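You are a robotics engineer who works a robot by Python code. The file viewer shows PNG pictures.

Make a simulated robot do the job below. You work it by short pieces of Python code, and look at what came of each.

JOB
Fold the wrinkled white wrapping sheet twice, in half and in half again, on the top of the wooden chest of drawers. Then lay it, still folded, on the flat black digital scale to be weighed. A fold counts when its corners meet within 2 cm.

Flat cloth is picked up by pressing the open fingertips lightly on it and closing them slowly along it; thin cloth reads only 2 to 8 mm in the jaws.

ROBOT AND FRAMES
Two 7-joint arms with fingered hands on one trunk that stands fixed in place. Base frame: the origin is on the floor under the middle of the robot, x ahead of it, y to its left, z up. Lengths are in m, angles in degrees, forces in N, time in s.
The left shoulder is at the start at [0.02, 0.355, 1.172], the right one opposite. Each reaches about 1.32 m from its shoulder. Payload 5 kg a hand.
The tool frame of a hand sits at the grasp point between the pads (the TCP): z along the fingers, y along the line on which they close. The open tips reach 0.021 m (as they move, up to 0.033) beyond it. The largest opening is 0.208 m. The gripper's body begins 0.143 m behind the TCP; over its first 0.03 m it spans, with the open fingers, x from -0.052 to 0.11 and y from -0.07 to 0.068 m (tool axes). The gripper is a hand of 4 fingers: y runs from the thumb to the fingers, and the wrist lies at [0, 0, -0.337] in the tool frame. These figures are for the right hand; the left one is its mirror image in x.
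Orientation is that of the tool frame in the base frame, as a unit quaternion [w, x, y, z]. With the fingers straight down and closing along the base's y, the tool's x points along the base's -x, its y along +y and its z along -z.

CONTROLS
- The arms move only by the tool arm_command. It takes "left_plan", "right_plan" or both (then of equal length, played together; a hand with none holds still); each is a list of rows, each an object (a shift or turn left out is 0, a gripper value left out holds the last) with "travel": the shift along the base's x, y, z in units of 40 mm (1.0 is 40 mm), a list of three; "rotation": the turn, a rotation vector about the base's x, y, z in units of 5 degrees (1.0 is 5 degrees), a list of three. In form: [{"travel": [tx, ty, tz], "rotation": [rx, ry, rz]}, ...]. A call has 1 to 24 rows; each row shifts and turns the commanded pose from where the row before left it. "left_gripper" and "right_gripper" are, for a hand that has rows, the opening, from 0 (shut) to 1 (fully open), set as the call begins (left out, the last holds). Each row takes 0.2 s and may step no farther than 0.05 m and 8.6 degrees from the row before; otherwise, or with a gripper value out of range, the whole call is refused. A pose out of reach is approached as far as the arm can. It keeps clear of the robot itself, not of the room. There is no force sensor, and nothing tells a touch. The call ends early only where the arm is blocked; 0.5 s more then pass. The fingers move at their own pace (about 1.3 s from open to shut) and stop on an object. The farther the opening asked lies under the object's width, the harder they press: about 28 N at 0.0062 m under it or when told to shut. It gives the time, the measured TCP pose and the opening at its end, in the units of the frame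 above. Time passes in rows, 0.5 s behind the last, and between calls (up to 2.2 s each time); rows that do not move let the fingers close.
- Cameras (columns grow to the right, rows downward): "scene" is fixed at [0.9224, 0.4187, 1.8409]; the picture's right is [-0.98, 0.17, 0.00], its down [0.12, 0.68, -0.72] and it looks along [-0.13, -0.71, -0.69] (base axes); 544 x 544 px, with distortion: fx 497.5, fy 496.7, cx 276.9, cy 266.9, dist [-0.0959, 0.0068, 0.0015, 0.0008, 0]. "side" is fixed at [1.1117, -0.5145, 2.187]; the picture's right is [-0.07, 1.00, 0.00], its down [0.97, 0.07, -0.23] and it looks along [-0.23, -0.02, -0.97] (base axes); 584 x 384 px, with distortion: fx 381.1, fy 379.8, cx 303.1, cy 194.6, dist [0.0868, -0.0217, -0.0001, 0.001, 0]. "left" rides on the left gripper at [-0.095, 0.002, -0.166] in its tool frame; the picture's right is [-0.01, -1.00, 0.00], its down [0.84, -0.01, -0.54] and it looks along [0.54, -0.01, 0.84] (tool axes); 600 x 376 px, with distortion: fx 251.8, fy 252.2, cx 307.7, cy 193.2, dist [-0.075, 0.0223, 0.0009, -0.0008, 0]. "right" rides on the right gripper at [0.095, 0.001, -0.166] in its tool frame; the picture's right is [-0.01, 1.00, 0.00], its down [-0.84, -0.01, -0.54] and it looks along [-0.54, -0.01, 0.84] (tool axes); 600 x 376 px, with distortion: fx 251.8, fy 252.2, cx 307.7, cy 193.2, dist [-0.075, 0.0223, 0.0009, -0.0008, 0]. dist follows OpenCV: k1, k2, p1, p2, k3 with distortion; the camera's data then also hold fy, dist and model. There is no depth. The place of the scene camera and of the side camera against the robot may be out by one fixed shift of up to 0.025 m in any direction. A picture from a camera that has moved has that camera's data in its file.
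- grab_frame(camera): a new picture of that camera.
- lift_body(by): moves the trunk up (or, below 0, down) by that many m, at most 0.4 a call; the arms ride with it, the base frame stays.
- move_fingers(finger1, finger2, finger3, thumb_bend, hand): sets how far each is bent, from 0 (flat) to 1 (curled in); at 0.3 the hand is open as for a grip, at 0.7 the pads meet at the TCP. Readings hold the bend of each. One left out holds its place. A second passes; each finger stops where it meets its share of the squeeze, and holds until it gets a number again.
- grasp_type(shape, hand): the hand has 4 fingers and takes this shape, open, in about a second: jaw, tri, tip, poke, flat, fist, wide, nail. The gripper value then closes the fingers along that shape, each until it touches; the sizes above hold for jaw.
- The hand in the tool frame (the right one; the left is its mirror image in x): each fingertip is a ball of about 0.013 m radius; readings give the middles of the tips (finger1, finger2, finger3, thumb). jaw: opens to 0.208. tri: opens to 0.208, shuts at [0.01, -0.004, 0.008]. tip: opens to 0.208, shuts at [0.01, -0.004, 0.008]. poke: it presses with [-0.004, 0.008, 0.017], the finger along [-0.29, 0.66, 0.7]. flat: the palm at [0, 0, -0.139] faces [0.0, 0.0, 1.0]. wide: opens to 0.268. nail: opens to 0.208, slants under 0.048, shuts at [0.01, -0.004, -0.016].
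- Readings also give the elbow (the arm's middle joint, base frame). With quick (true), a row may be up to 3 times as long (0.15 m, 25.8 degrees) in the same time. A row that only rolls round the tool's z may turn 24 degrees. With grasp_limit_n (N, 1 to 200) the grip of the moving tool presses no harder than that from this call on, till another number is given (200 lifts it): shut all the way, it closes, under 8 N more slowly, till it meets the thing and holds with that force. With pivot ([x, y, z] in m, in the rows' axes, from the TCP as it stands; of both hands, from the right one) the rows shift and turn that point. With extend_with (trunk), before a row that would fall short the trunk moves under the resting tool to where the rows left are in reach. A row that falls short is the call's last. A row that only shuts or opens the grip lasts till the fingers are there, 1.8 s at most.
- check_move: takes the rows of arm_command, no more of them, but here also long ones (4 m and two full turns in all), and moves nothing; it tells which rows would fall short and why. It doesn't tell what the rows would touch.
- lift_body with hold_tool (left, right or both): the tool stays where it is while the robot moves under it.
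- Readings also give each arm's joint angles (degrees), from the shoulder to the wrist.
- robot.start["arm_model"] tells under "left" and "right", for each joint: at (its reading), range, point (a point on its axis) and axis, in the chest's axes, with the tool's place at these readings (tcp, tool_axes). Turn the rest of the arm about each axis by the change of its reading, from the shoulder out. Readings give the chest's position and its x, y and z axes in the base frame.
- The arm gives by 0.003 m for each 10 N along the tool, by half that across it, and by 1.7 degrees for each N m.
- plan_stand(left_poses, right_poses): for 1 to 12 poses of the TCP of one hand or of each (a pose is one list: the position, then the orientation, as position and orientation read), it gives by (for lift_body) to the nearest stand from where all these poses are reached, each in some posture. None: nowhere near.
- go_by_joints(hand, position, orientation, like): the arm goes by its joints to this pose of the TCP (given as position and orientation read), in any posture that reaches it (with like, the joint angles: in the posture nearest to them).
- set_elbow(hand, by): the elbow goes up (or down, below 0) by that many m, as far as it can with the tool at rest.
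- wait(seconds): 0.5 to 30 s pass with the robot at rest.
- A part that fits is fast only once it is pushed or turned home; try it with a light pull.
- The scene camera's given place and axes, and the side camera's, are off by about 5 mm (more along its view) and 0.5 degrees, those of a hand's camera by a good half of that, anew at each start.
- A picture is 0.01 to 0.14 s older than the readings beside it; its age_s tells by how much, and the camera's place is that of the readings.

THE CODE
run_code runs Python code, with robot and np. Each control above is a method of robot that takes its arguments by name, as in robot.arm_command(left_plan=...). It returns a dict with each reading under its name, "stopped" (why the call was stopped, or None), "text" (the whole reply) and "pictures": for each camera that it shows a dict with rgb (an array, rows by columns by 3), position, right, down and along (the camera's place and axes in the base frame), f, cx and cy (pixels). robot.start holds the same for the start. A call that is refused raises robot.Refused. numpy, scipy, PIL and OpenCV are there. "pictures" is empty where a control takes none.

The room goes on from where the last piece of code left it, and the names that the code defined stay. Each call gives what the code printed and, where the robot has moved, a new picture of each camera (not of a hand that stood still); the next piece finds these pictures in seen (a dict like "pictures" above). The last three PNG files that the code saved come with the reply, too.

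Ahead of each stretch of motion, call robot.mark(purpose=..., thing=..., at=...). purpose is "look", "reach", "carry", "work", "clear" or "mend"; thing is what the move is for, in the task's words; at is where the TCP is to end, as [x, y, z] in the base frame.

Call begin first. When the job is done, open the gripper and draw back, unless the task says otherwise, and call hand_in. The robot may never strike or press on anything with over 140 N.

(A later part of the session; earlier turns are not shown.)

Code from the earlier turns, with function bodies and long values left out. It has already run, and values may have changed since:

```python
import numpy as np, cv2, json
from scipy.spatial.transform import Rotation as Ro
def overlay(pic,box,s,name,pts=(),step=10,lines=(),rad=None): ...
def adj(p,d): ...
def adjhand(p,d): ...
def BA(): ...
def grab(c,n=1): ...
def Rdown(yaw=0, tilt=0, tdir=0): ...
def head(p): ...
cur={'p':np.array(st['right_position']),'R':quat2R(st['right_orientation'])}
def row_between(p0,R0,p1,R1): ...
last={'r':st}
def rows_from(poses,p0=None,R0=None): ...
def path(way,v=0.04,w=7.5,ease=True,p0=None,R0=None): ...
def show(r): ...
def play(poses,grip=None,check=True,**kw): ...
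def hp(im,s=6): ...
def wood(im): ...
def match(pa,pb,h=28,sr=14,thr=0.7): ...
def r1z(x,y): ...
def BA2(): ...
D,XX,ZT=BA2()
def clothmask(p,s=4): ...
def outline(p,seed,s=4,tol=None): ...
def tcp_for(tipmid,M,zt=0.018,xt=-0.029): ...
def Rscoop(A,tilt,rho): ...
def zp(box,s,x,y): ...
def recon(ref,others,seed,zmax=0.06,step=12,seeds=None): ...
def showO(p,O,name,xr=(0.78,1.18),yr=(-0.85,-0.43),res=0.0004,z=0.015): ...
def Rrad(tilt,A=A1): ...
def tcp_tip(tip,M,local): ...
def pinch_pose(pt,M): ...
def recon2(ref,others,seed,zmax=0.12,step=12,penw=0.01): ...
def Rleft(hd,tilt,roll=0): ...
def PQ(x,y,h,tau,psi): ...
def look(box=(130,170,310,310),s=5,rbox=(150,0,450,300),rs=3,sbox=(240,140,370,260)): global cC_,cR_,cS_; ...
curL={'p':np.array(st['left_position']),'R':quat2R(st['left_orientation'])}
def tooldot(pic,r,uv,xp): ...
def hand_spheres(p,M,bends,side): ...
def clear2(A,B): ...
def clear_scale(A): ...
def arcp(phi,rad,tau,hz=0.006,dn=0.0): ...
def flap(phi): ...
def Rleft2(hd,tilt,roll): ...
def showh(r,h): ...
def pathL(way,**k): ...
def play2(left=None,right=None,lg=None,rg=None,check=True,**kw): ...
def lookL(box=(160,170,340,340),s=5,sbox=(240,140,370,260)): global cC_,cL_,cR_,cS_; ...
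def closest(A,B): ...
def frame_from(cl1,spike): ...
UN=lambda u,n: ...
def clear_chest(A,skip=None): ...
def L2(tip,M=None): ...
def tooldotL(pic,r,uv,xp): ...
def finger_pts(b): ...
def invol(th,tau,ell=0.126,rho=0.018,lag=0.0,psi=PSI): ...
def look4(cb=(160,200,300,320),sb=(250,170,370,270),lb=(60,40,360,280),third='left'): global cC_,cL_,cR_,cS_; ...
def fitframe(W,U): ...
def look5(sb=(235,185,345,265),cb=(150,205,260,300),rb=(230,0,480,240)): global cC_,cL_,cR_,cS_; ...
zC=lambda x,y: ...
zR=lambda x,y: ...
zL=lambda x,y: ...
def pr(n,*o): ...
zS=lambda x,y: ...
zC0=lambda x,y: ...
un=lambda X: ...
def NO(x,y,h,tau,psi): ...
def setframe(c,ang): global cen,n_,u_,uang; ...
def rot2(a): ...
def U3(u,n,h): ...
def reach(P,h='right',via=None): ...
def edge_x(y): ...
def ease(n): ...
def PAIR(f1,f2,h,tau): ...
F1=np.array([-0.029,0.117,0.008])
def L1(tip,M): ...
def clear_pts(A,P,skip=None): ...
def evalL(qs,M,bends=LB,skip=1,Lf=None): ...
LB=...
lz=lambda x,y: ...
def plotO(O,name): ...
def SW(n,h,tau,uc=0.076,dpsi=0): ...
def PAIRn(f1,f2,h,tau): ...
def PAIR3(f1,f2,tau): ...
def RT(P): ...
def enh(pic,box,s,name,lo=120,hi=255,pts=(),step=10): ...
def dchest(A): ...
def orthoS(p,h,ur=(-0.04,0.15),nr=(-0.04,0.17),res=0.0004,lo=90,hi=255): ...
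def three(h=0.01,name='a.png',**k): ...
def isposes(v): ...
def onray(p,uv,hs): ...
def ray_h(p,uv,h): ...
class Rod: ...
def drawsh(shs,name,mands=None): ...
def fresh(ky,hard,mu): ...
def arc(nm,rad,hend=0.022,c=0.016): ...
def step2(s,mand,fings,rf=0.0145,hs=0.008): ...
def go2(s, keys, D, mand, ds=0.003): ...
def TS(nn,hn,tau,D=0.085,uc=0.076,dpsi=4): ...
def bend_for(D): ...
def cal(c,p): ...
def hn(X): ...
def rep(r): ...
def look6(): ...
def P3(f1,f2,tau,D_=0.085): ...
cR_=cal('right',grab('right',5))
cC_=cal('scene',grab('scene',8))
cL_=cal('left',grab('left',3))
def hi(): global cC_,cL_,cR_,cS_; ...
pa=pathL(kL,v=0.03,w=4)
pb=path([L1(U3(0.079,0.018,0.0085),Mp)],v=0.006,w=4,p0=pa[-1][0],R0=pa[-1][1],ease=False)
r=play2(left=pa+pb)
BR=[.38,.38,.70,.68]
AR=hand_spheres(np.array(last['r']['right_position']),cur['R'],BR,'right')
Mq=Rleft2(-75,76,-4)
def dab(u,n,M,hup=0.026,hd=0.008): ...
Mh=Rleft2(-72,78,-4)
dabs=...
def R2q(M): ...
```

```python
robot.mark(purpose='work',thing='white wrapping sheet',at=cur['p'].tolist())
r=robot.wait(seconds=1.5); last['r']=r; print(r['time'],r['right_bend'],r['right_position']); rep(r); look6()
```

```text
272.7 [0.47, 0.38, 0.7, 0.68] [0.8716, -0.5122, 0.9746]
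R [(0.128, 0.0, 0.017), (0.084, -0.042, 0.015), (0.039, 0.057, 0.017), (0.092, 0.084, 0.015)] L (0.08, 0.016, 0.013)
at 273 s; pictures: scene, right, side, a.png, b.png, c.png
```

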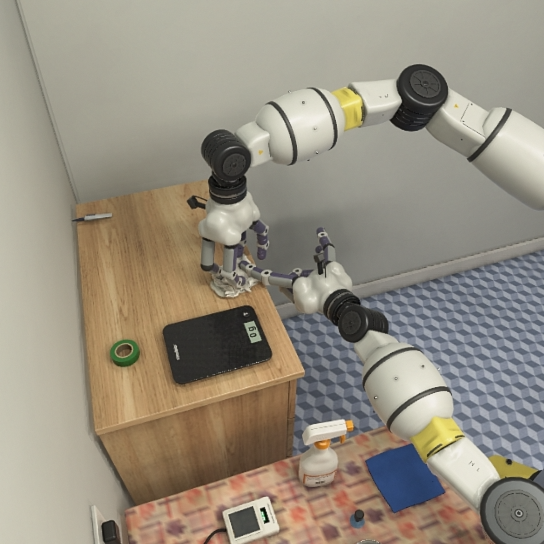

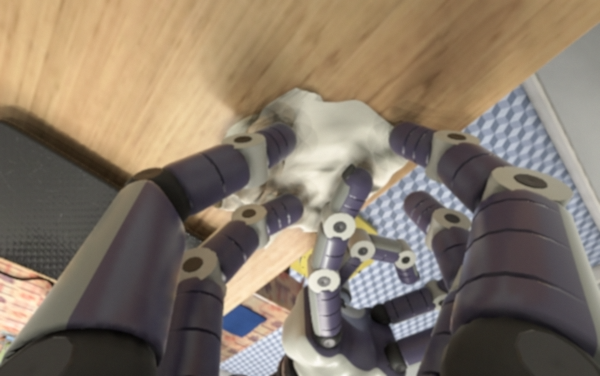

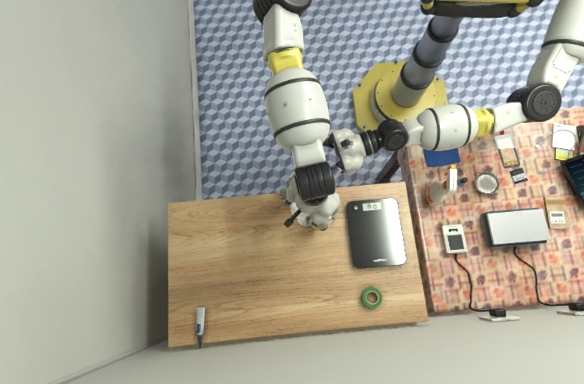

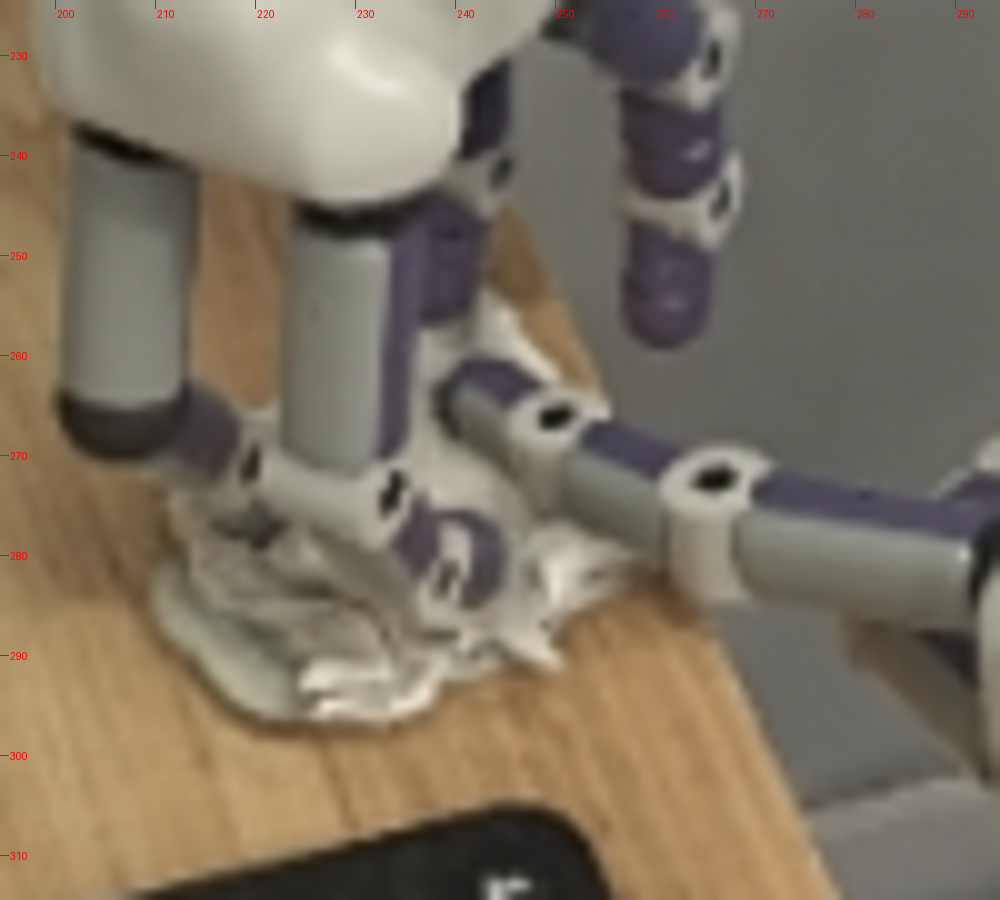

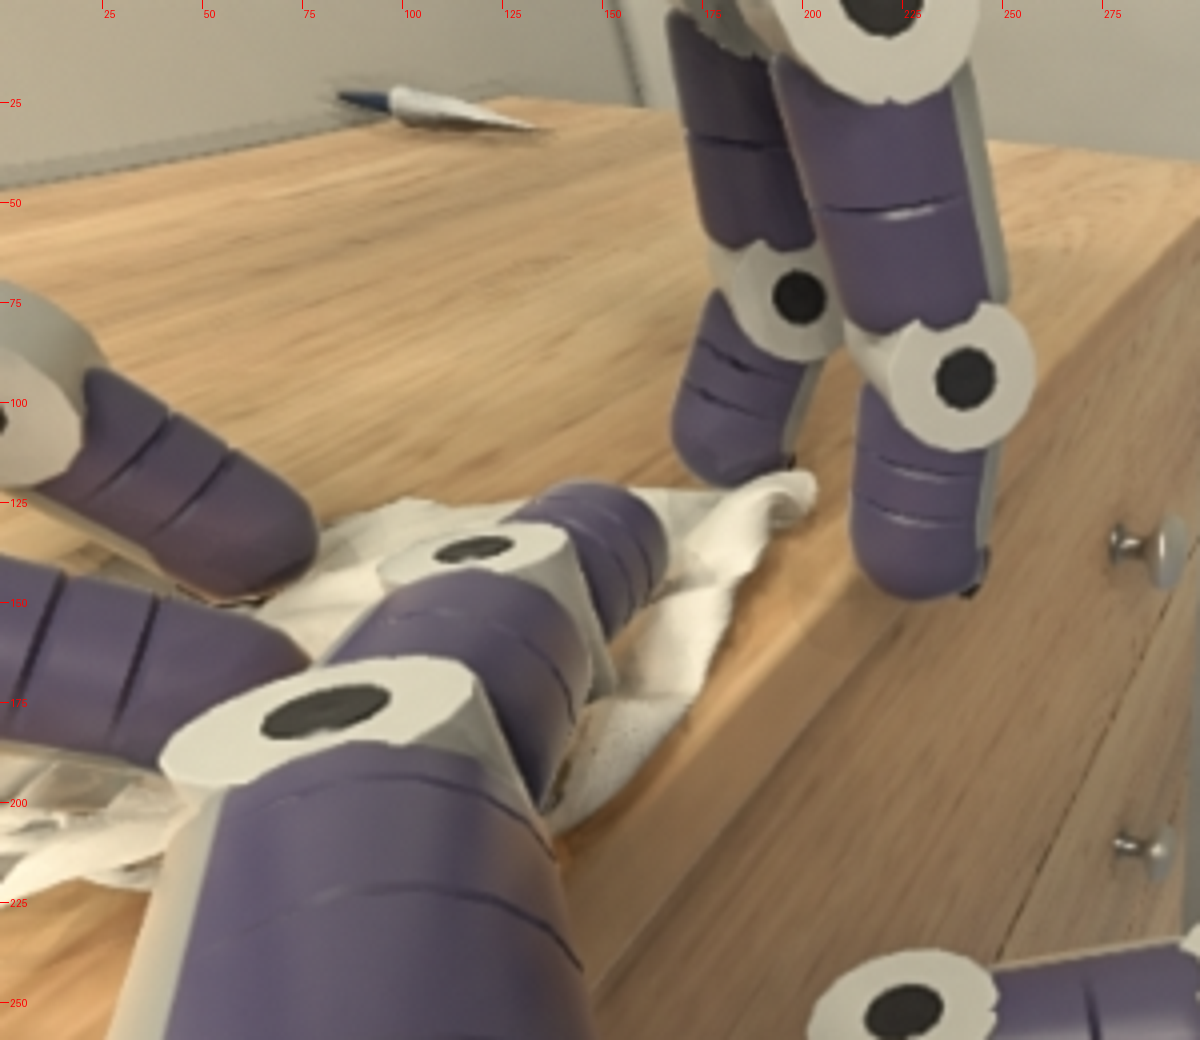

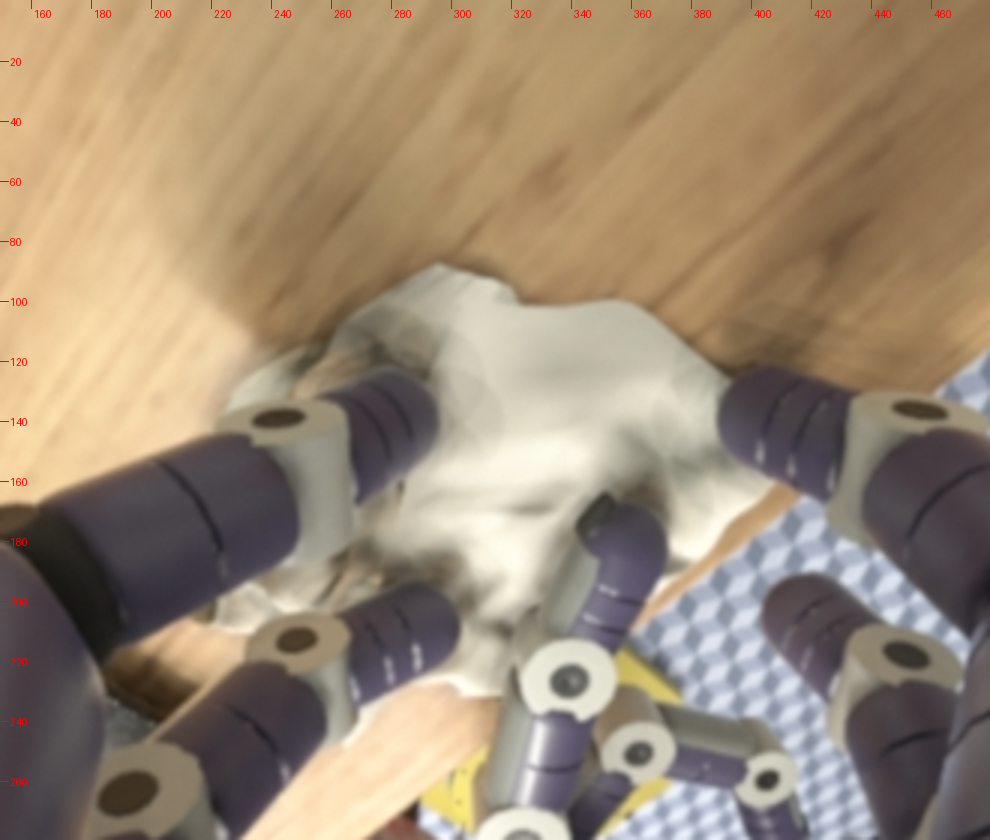

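```python
robot.mark(purpose='work',thing='white wrapping sheet',at=dabs[-1][0].tolist())
r=robot.move_fingers(finger1=0.465,hand='right'); last['r']=r; print(r['right_bend'])
dabs=[L1(U3(0.081,0.015,0.025),Mh)]+dab(0.091,-0.002,Mq)+dab(0.063,-0.001,Mq)+dab(0.038,0.003,Mq)[:-1]
r=play2(left=dabs); print(r['right_bend']); rep(r); look6()
```

```text
[0.46, 0.38, 0.7, 0.68]
left t 277.1 stopped None p [0.6905, -0.5305, 0.9436] err mm [-0.5 -2.7  2.6] rot err [ 0.2 -0.7 -0.3] gap 0.228
  joints [76.9, -8.2, -91.4, 73.4, -134.8, 12.8, -53.5] elbow [0.503, 0.2487, 1.0611] bend [0.29, 1.0, 0.3, 0.3]
  tips [[0.8091, -0.5125, 0.9634], [0.6354, -0.4669, 0.9338], [0.5764, -0.5636, 0.9199], [0.575, -0.5769, 0.9771]]
[0.47, 0.38, 0.69, 0.68]
R [(0.126, -0.0, 0.015), (0.083, -0.042, 0.014), (0.039, 0.058, 0.015), (0.091, 0.084, 0.014)] L (0.041, 0.002, 0.012)
at 277 s; pictures: scene, left, side, a.png, b.png, c.png
```

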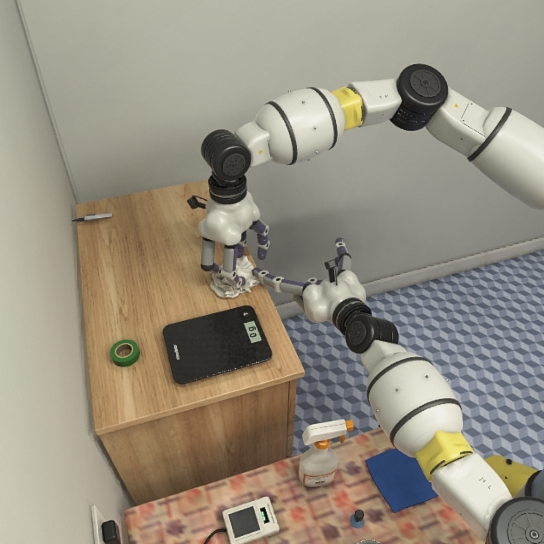

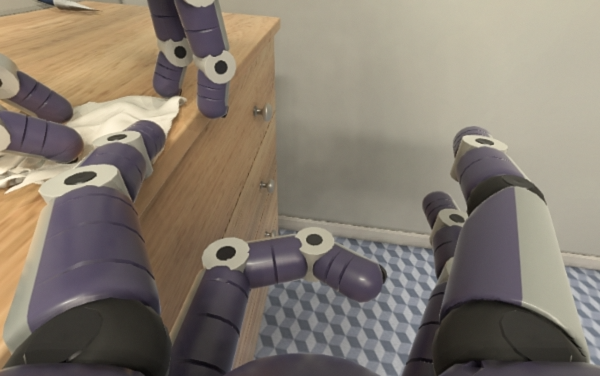

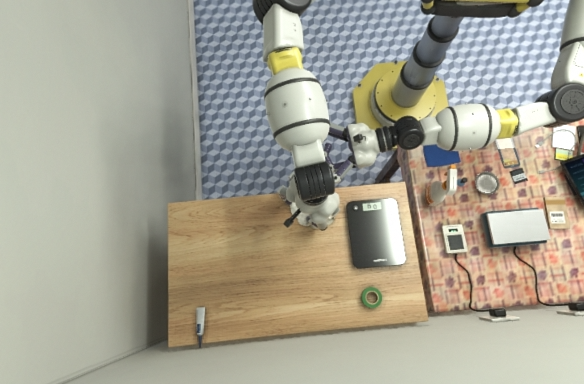

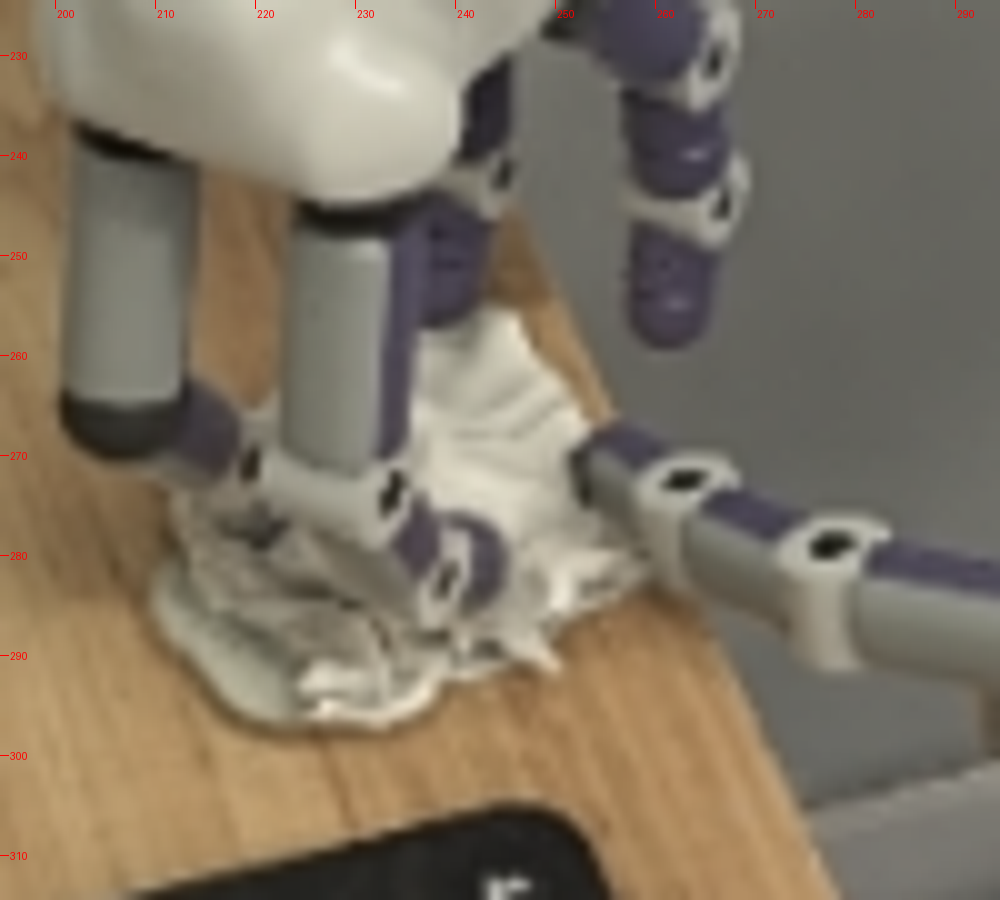

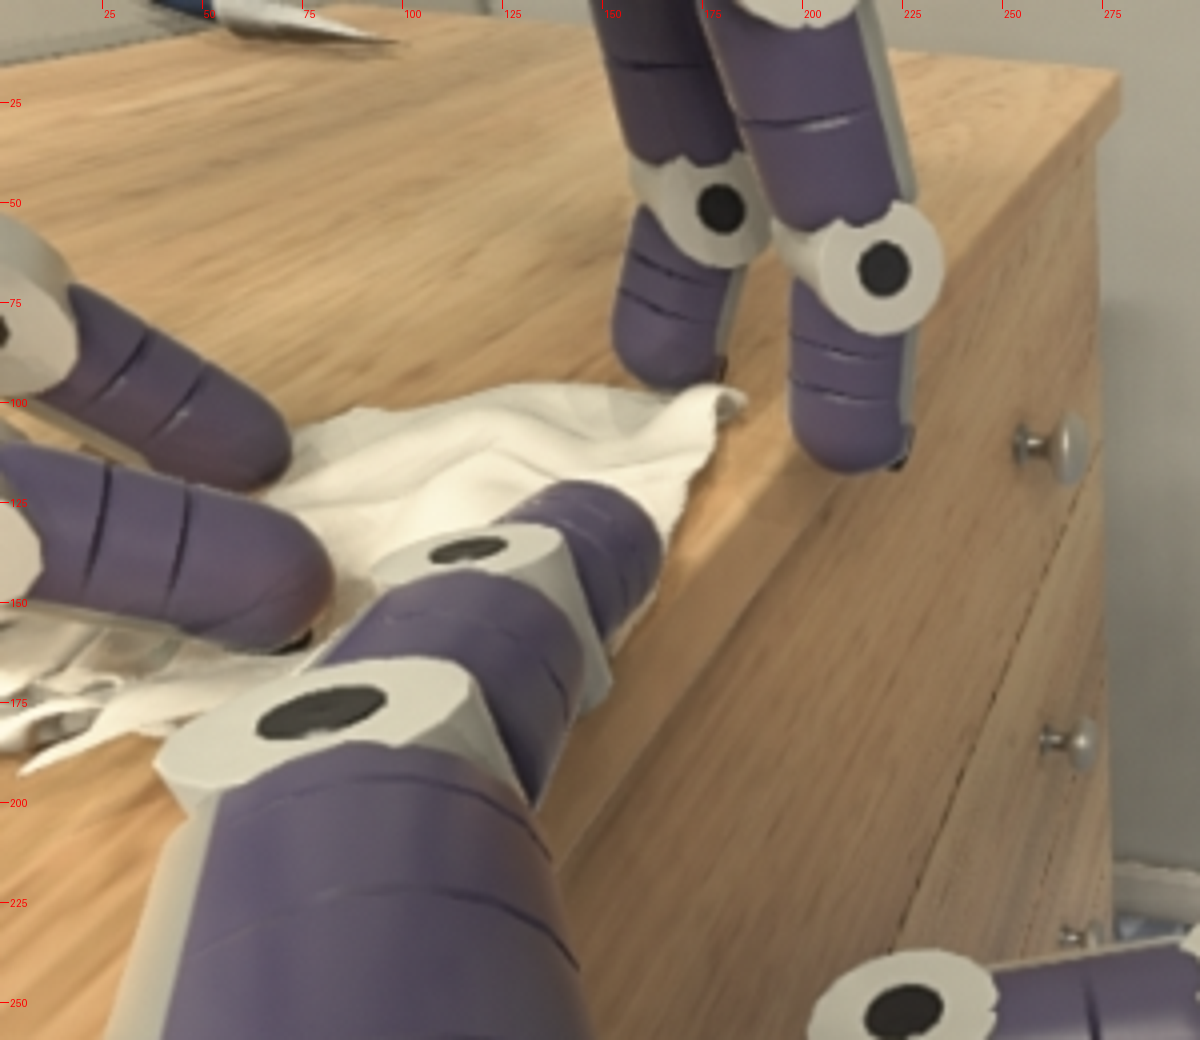

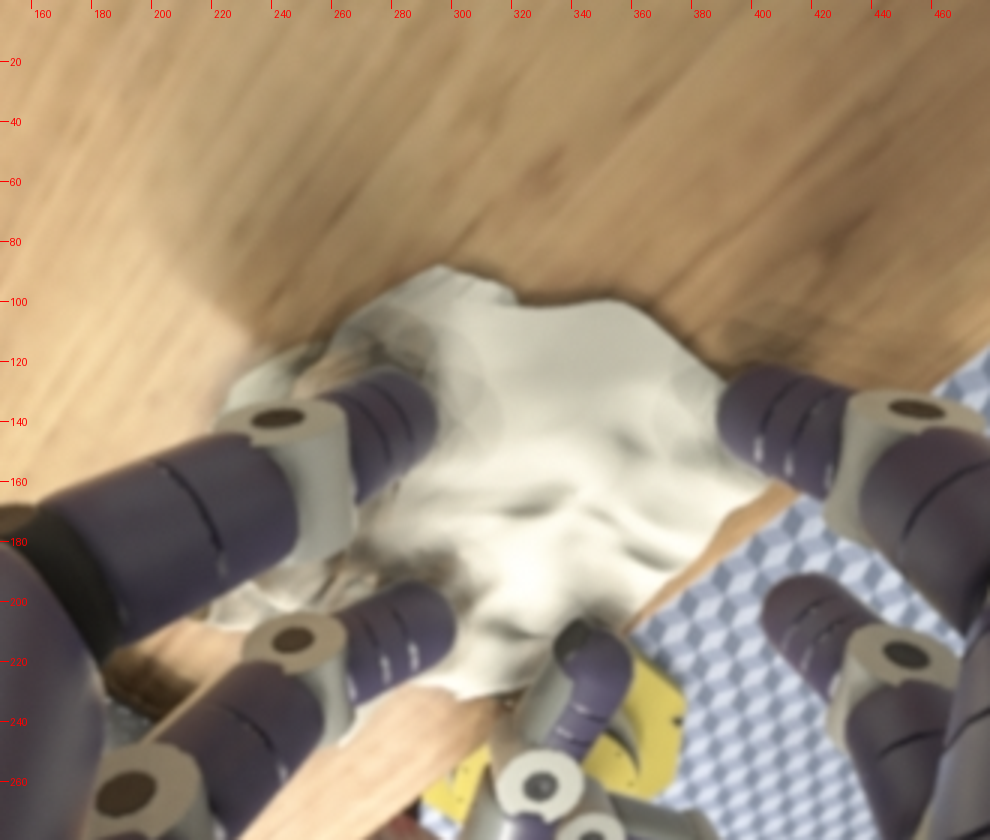

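```python
print(robot.start['left_position'],robot.start['left_orientation'],robot.start['right_position'],robot.start['right_orientation'])
FARV=np.array([0,-0.015,0.008])
def FP(xyh,tau,psi):
    M=Rrad(tau,psi); return (np.array([xyh[0],xyh[1],ZT+xyh[2]])-M@FARV,M)
psi0=uang+90+23.5
fc=cur['p']+cur['R']@FARV; print(hn(fc),fc.round(3))
kR=[(cur['p']+[0,0,0.012],cur['R']),FP((fc[0]-0.003,fc[1]-0.002,0.055),4,psi0-3),FP((0.862,-0.512,0.10),26,38)]
pR=path(kR,v=0.03,w=6)
kL=[L1(U3(0.034,0.0,0.03),Mq),L1(U3(-0.04,-0.02,0.06),Mq),(np.array([0.60,-0.33,1.04]),Mq)]
pL=pathL(kL,v=0.04,w=6)
pR2=[(cur['p'],cur['R'])]+pR
n=max(len(pR2),len(pL)); 
BR=[.47,.38,.69,.68]
for i in range(n):
    A=hand_spheres(*pR2[min(i,len(pR2)-1)],BR,'right'); B=hand_spheres(*pL[min(i,len(pL)-1)],LB,'left')
    print(i,round(clear2(A,B),3),round(dchest(A).min(),3),round(dchest(B).min(),3),round(clear_scale(B),3))
print(robot.check_move(right_plan=rows_from(pR2+[pR2[-1]]*(n-len(pR2)),cur['p'],cur['R']),left_plan=rows_from(pL+[pL[-1]]*(n-len(pL)),curL['p'],curL['R']))['text'][:300])
```

```text
[0.5618, 0.1001, 1.1806] [0.0, -0.161, 0.987, 0.0] [0.3982, -0.2437, 1.1812] [0.0, -0.16, 0.987, -0.001]
(0.064, 0.07, 0.014) [ 0.88  -0.499  0.965]
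0 0.034 -0.0 0.014 0.064
1 0.049 0.013 0.034 0.076
2 0.074 0.036 0.054 0.087
3 0.095 0.044 0.069 0.095
4 0.118 0.049 0.082 0.103
5 0.145 0.052 0.093 0.112
6 0.175 0.051 0.102 0.117
7 0.191 0.049 0.105 0.118
every row is in reach
left fingertips at the last pose, as now bent (base frame): [[0.72, -0.312, 1.058], [0.546, -0.268, 1.031], [0.487, -0.364, 1.018], [0.486, -0.378, 1.075]]
right fingertips at the last pose, as now bent (base frame): [[0.817, -0.584, 1.012], [0.766, -0.55, 1.003], [0.843, -0.48
at 277 s; pictures: scene, side
```

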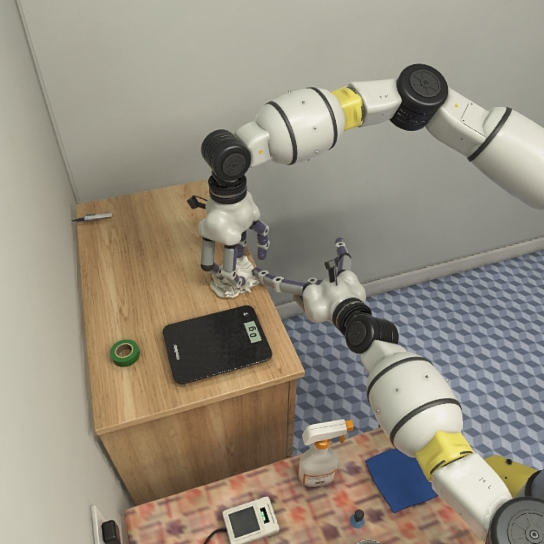

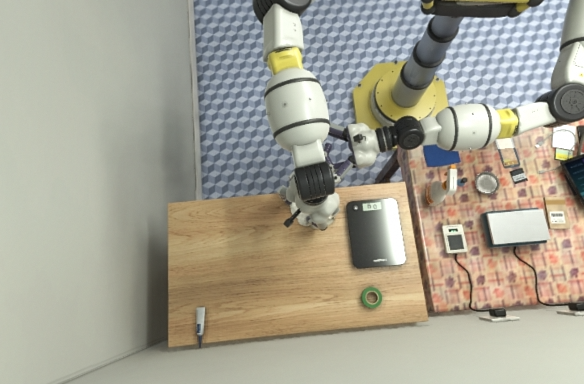

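```python
robot.mark(purpose='clear',thing='white wrapping sheet',at=pR[-1][0].tolist())
r=play2(left=pL,right=pR2); rep(r)
hi(); overlay(cC_,(195,225,295,315),10,'a.png',(),10); overlay(cL_,(50,20,280,180),4,'b.png',(),25); overlay(cR_,(150,30,450,290),3,'c.png',(),20)
```

```text
left t 279.3 stopped None p [0.6005, -0.3323, 1.0394] err mm [ 0.5 -2.3 -0.6] rot err [-0.1  0.  -0.1] gap 0.2273
  joints [75.4, 15.0, -81.0, 110.4, -139.4, 29.7, -47.5] elbow [0.5073, 0.4528, 1.0499] bend [0.3, 1.0, 0.3, 0.3]
  tips [[0.7176, -0.3136, 1.0569], [0.5452, -0.2689, 1.0299], [0.4862, -0.3658, 1.0173], [0.4855, -0.3788, 1.0745]]
right t 279.3 stopped None p [0.8479, -0.5231, 1.0515] err mm [-0.7 -0.6 -0.3] rot err [ 0.  -0.1  0.1] gap 0.0775
  joints [-50.7, 125.2, 52.1, 84.0, -60.3, 63.3, -18.6] elbow [0.2807, -0.7553, 1.3533] bend [0.46, 0.38, 0.68, 0.68]
  tips [[0.8161, -0.5856, 1.0121], [0.7642, -0.551, 1.002], [0.8457, -0.488, 1.0517], [0.8823, -0.5348, 1.0515]]
R [(0.108, -0.028, 0.061), (0.052, -0.056, 0.051), (0.037, 0.045, 0.1), (0.096, 0.054, 0.1)] L (-0.177, 0.02, 0.106)
at 279 s; pictures: scene, right, left, side, a.png, b.png, c.png
```

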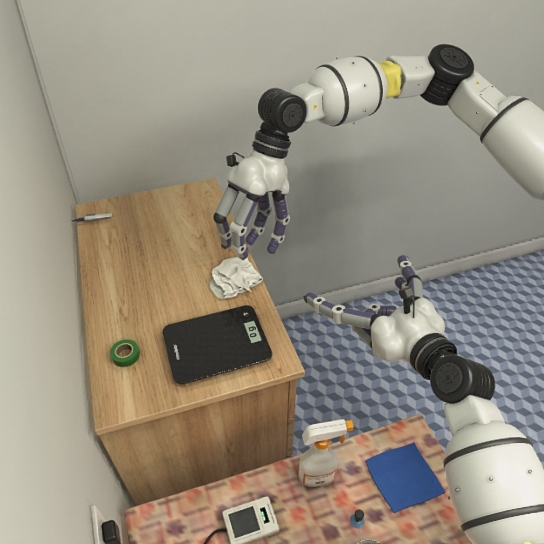

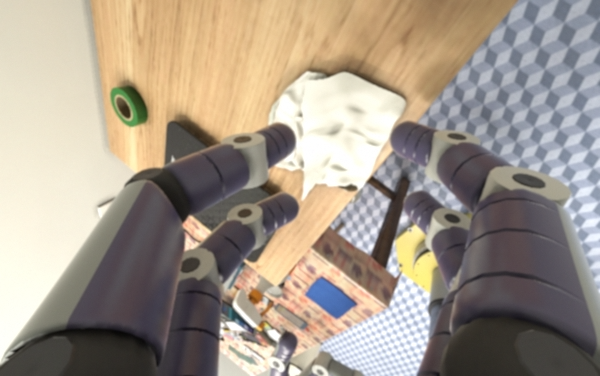

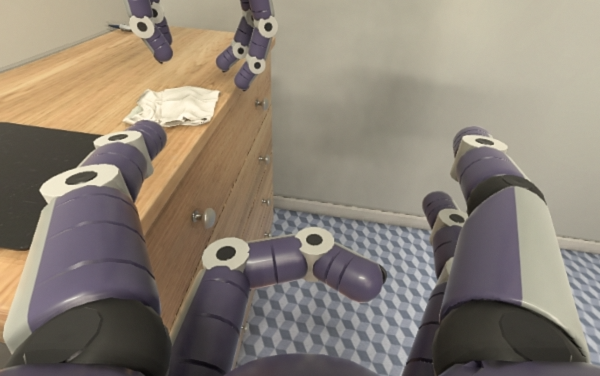

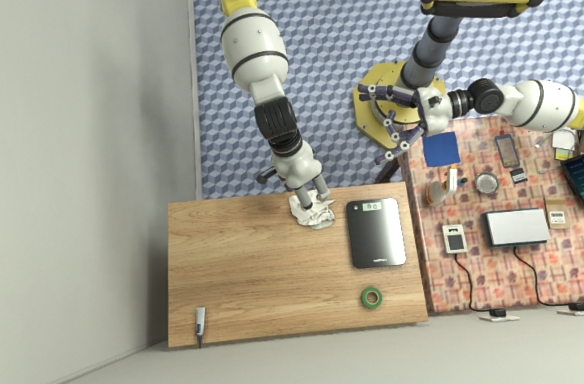

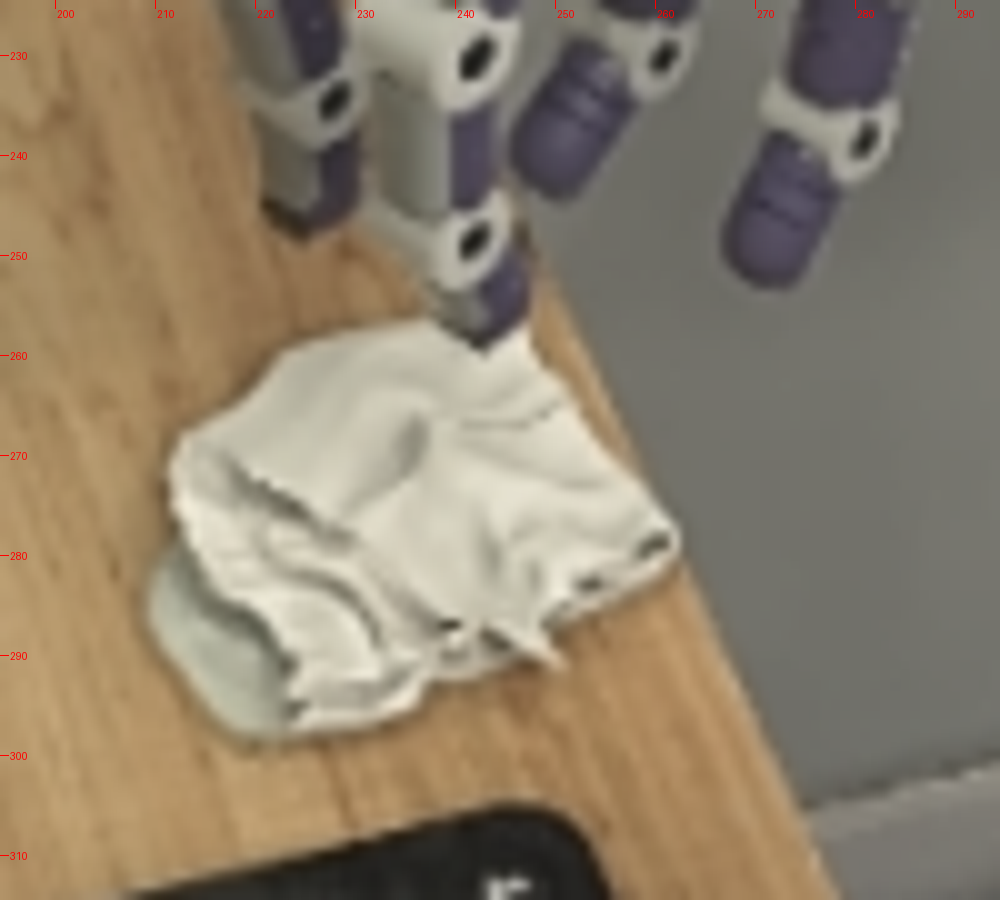

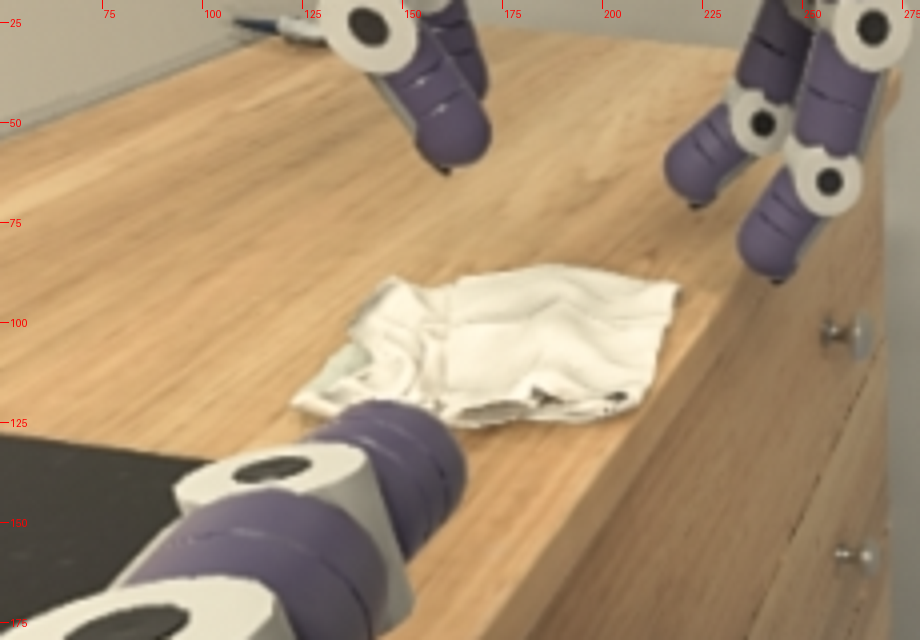

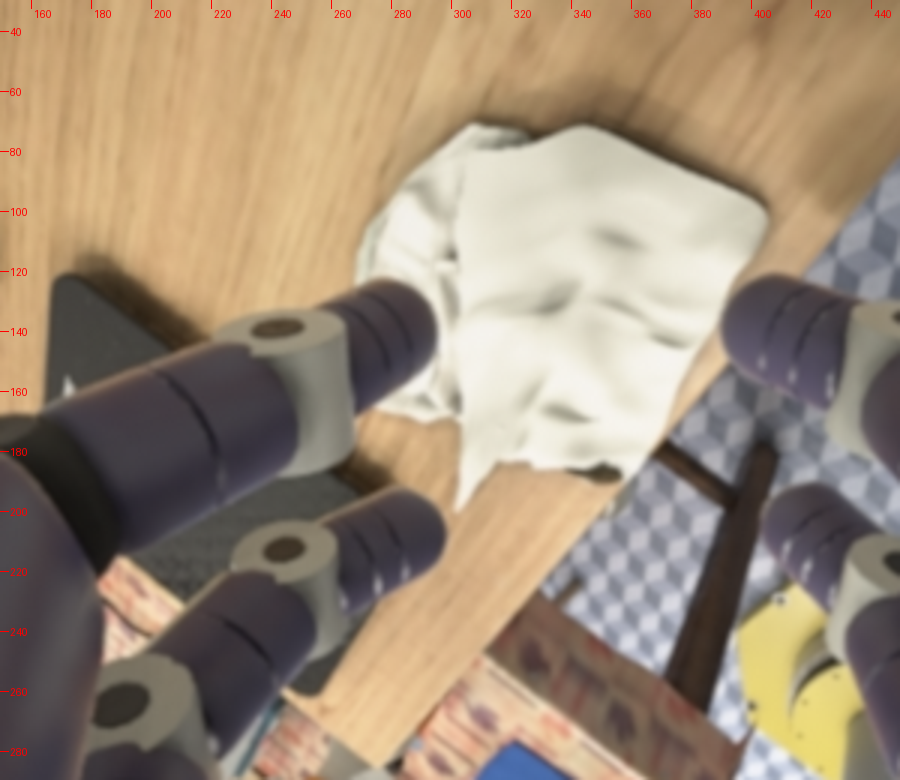

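```python
enh(cR_,(260,60,350,140),11,'a.png',150,255,(),10); enh(cC_,(203,250,268,305),15,'b.png',130,255,(),5); three(0.008,'c.png',lo=120)
K3=pr('K3',(cR_,(305,79.5)),(cC_,(214.5,269.5)),(cL_,(153,91.5))); print(hn(K3))
K1a=pr('K1a',(cR_,(307,70.5)),(cC_,(211.5,270.5)),(cL_,(147,88.5))); print(hn(K1a))
Sp=pr('spike',(cR_,(302,200)),(cC_,(251,291.5))); print(hn(Sp))
```

```text
K3 [ 0.921 -0.535  0.961] h 10 [[-6.0, 2.3], [-1.4, 1.3], [6.1, -0.5]]
(0.116, 0.088, 0.01)
K1a [ 0.929 -0.538  0.96 ] h 9 [[-11.8, 3.1], [-1.6, 0.4], [9.5, 1.8]]
(0.122, 0.093, 0.009)
spike [ 0.835 -0.434  0.973] h 22 [[0.1, 0.1], [-0.1, 0.0]]
(-0.014, 0.063, 0.022)
at 279 s; pictures: a.png, b.png, c.png
```

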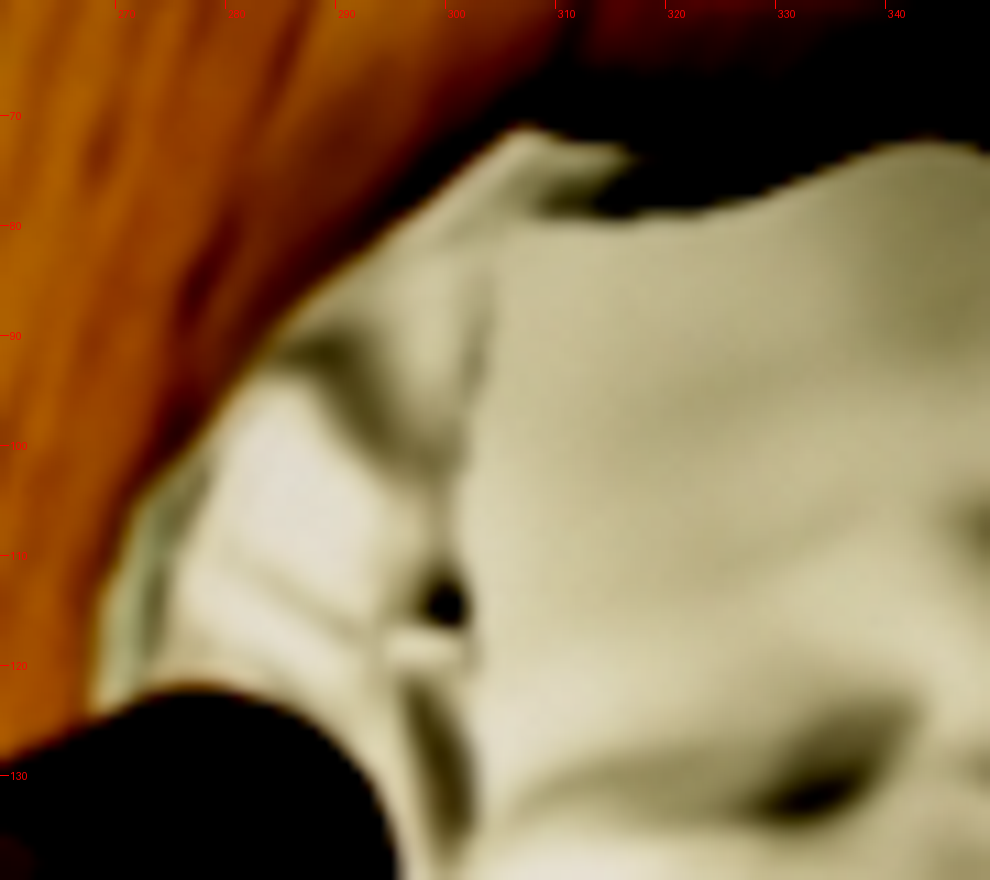

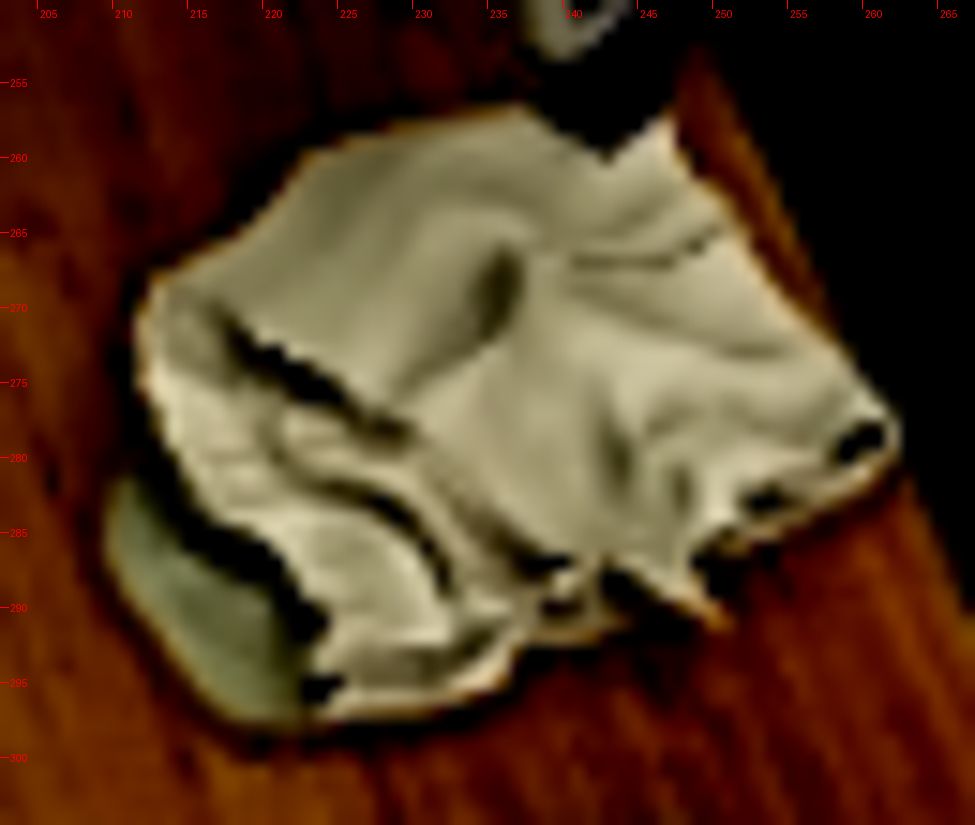

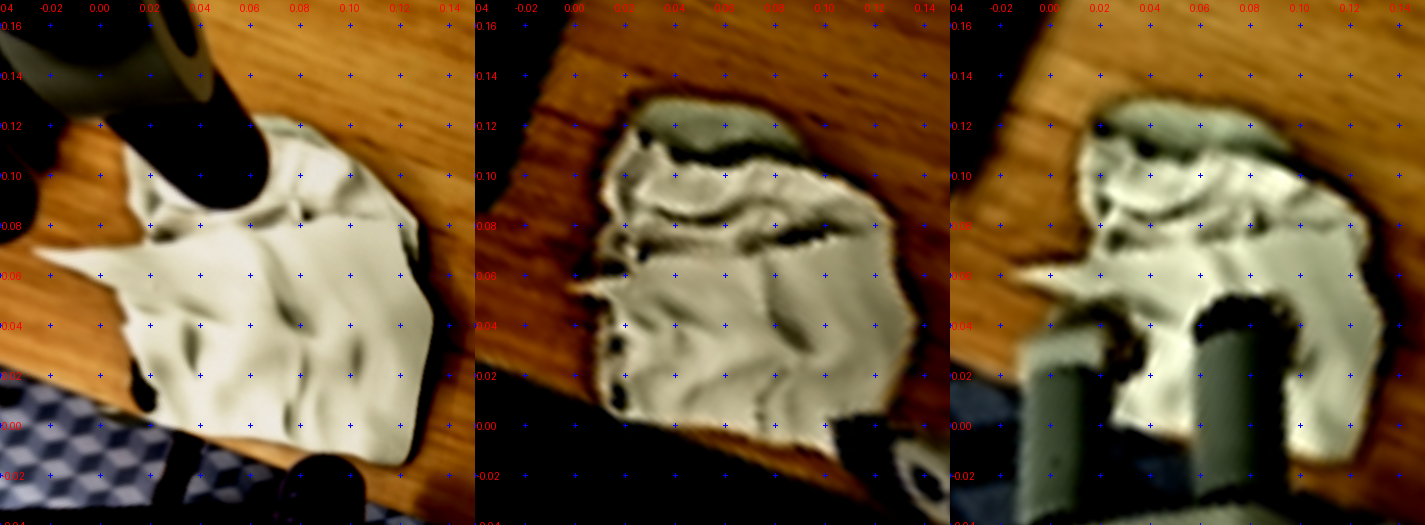

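```python
print(r['right_fingertips'],r['right_bend'])
for nm,uv in [('crease outer',(404,104)),('crease mid',(381,150)),('crease inner',(358,187))]:
    X=ray_h(cR_,uv,0.004); print(nm,hn(X),X.round(3),'inside',round((X[0]-edge_x(X[1]))*.9866,4))
for uv in [(470,52),(440,88),(420,112),(340,215)]:
    X=ray_h(cR_,uv,0.0); print('edge px',uv,round((X[0]-edge_x(X[1]))*.9866,4))
E=[np.array([edge_x(y),y,ZT]) for y in np.arange(-0.66,-0.38,0.02)]
overlay(cR_,(280,20,520,260),4,'a.png',E,20); overlay(cL_,(100,20,320,280),4,'b.png',E+[e+[0,0,-0.025] for e in E[::2]],20)
FARV=np.array([0,-0.0145,0.008])
land=U3(0.075,0.021,0)[:2]; nrm=np.array([0.9866,0.1631]); ins=(land[0]-edge_x(land[1]))*.9866; pick=land-nrm*(ins+0.005); print(land,ins,pick)
Pl=FP((*land,0.013),55,21.5); Pp=FP((*pick,0.013),62,9.4)
seq=[FP((*(land-0.012*nrm),0.08),50,24),Pl,Pp,FP((*pick,0.10),62,9.4),FP((0.88,-0.40,0.16),62,9.4),FP((0.95,-0.295,0.13),62,9.4),FP((0.905,-0.30,0.075),55,9.4),FP((0.83,-0.315,0.10),55,9.4)]
for k in range(2,len(seq)+1):
    print(k,robot.check_move(right_plan=rows_from(seq[:k],cur['p'],cur['R']))['text'].split('\n')[0][:250])
```

```text
[[0.0295, 0.0744, 0.0074], [-0.0298, 0.0964, 0.0079], [-0.029, -0.018, 0.0086], [0.0304, -0.0178, 0.0087]] [0.46, 0.38, 0.68, 0.68]
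crease outer (0.117, -0.015, 0.004) [ 0.833 -0.587  0.955] inside 0.0177
crease mid (0.069, -0.007, 0.004) [ 0.816 -0.542  0.955] inside 0.0082
crease inner (0.019, 0.005, 0.004) [ 0.801 -0.492  0.955] inside 0.0022
edge px (470, 52) 0.0015
edge px (440, 88) 0.0018
edge px (420, 112) 0.002
edge px (340, 215) -0.0034
[ 0.84287149 -0.53274295] 0.0365038854255061 [ 0.80192376 -0.53951223]
2 every row is in reach
3 every row is in reach
4 every row is in reach
5 every row is in reach
6 every row is in reach
7 every row is in reach
8 every row is in reach
at 279 s; pictures: scene, side, a.png, b.png
```

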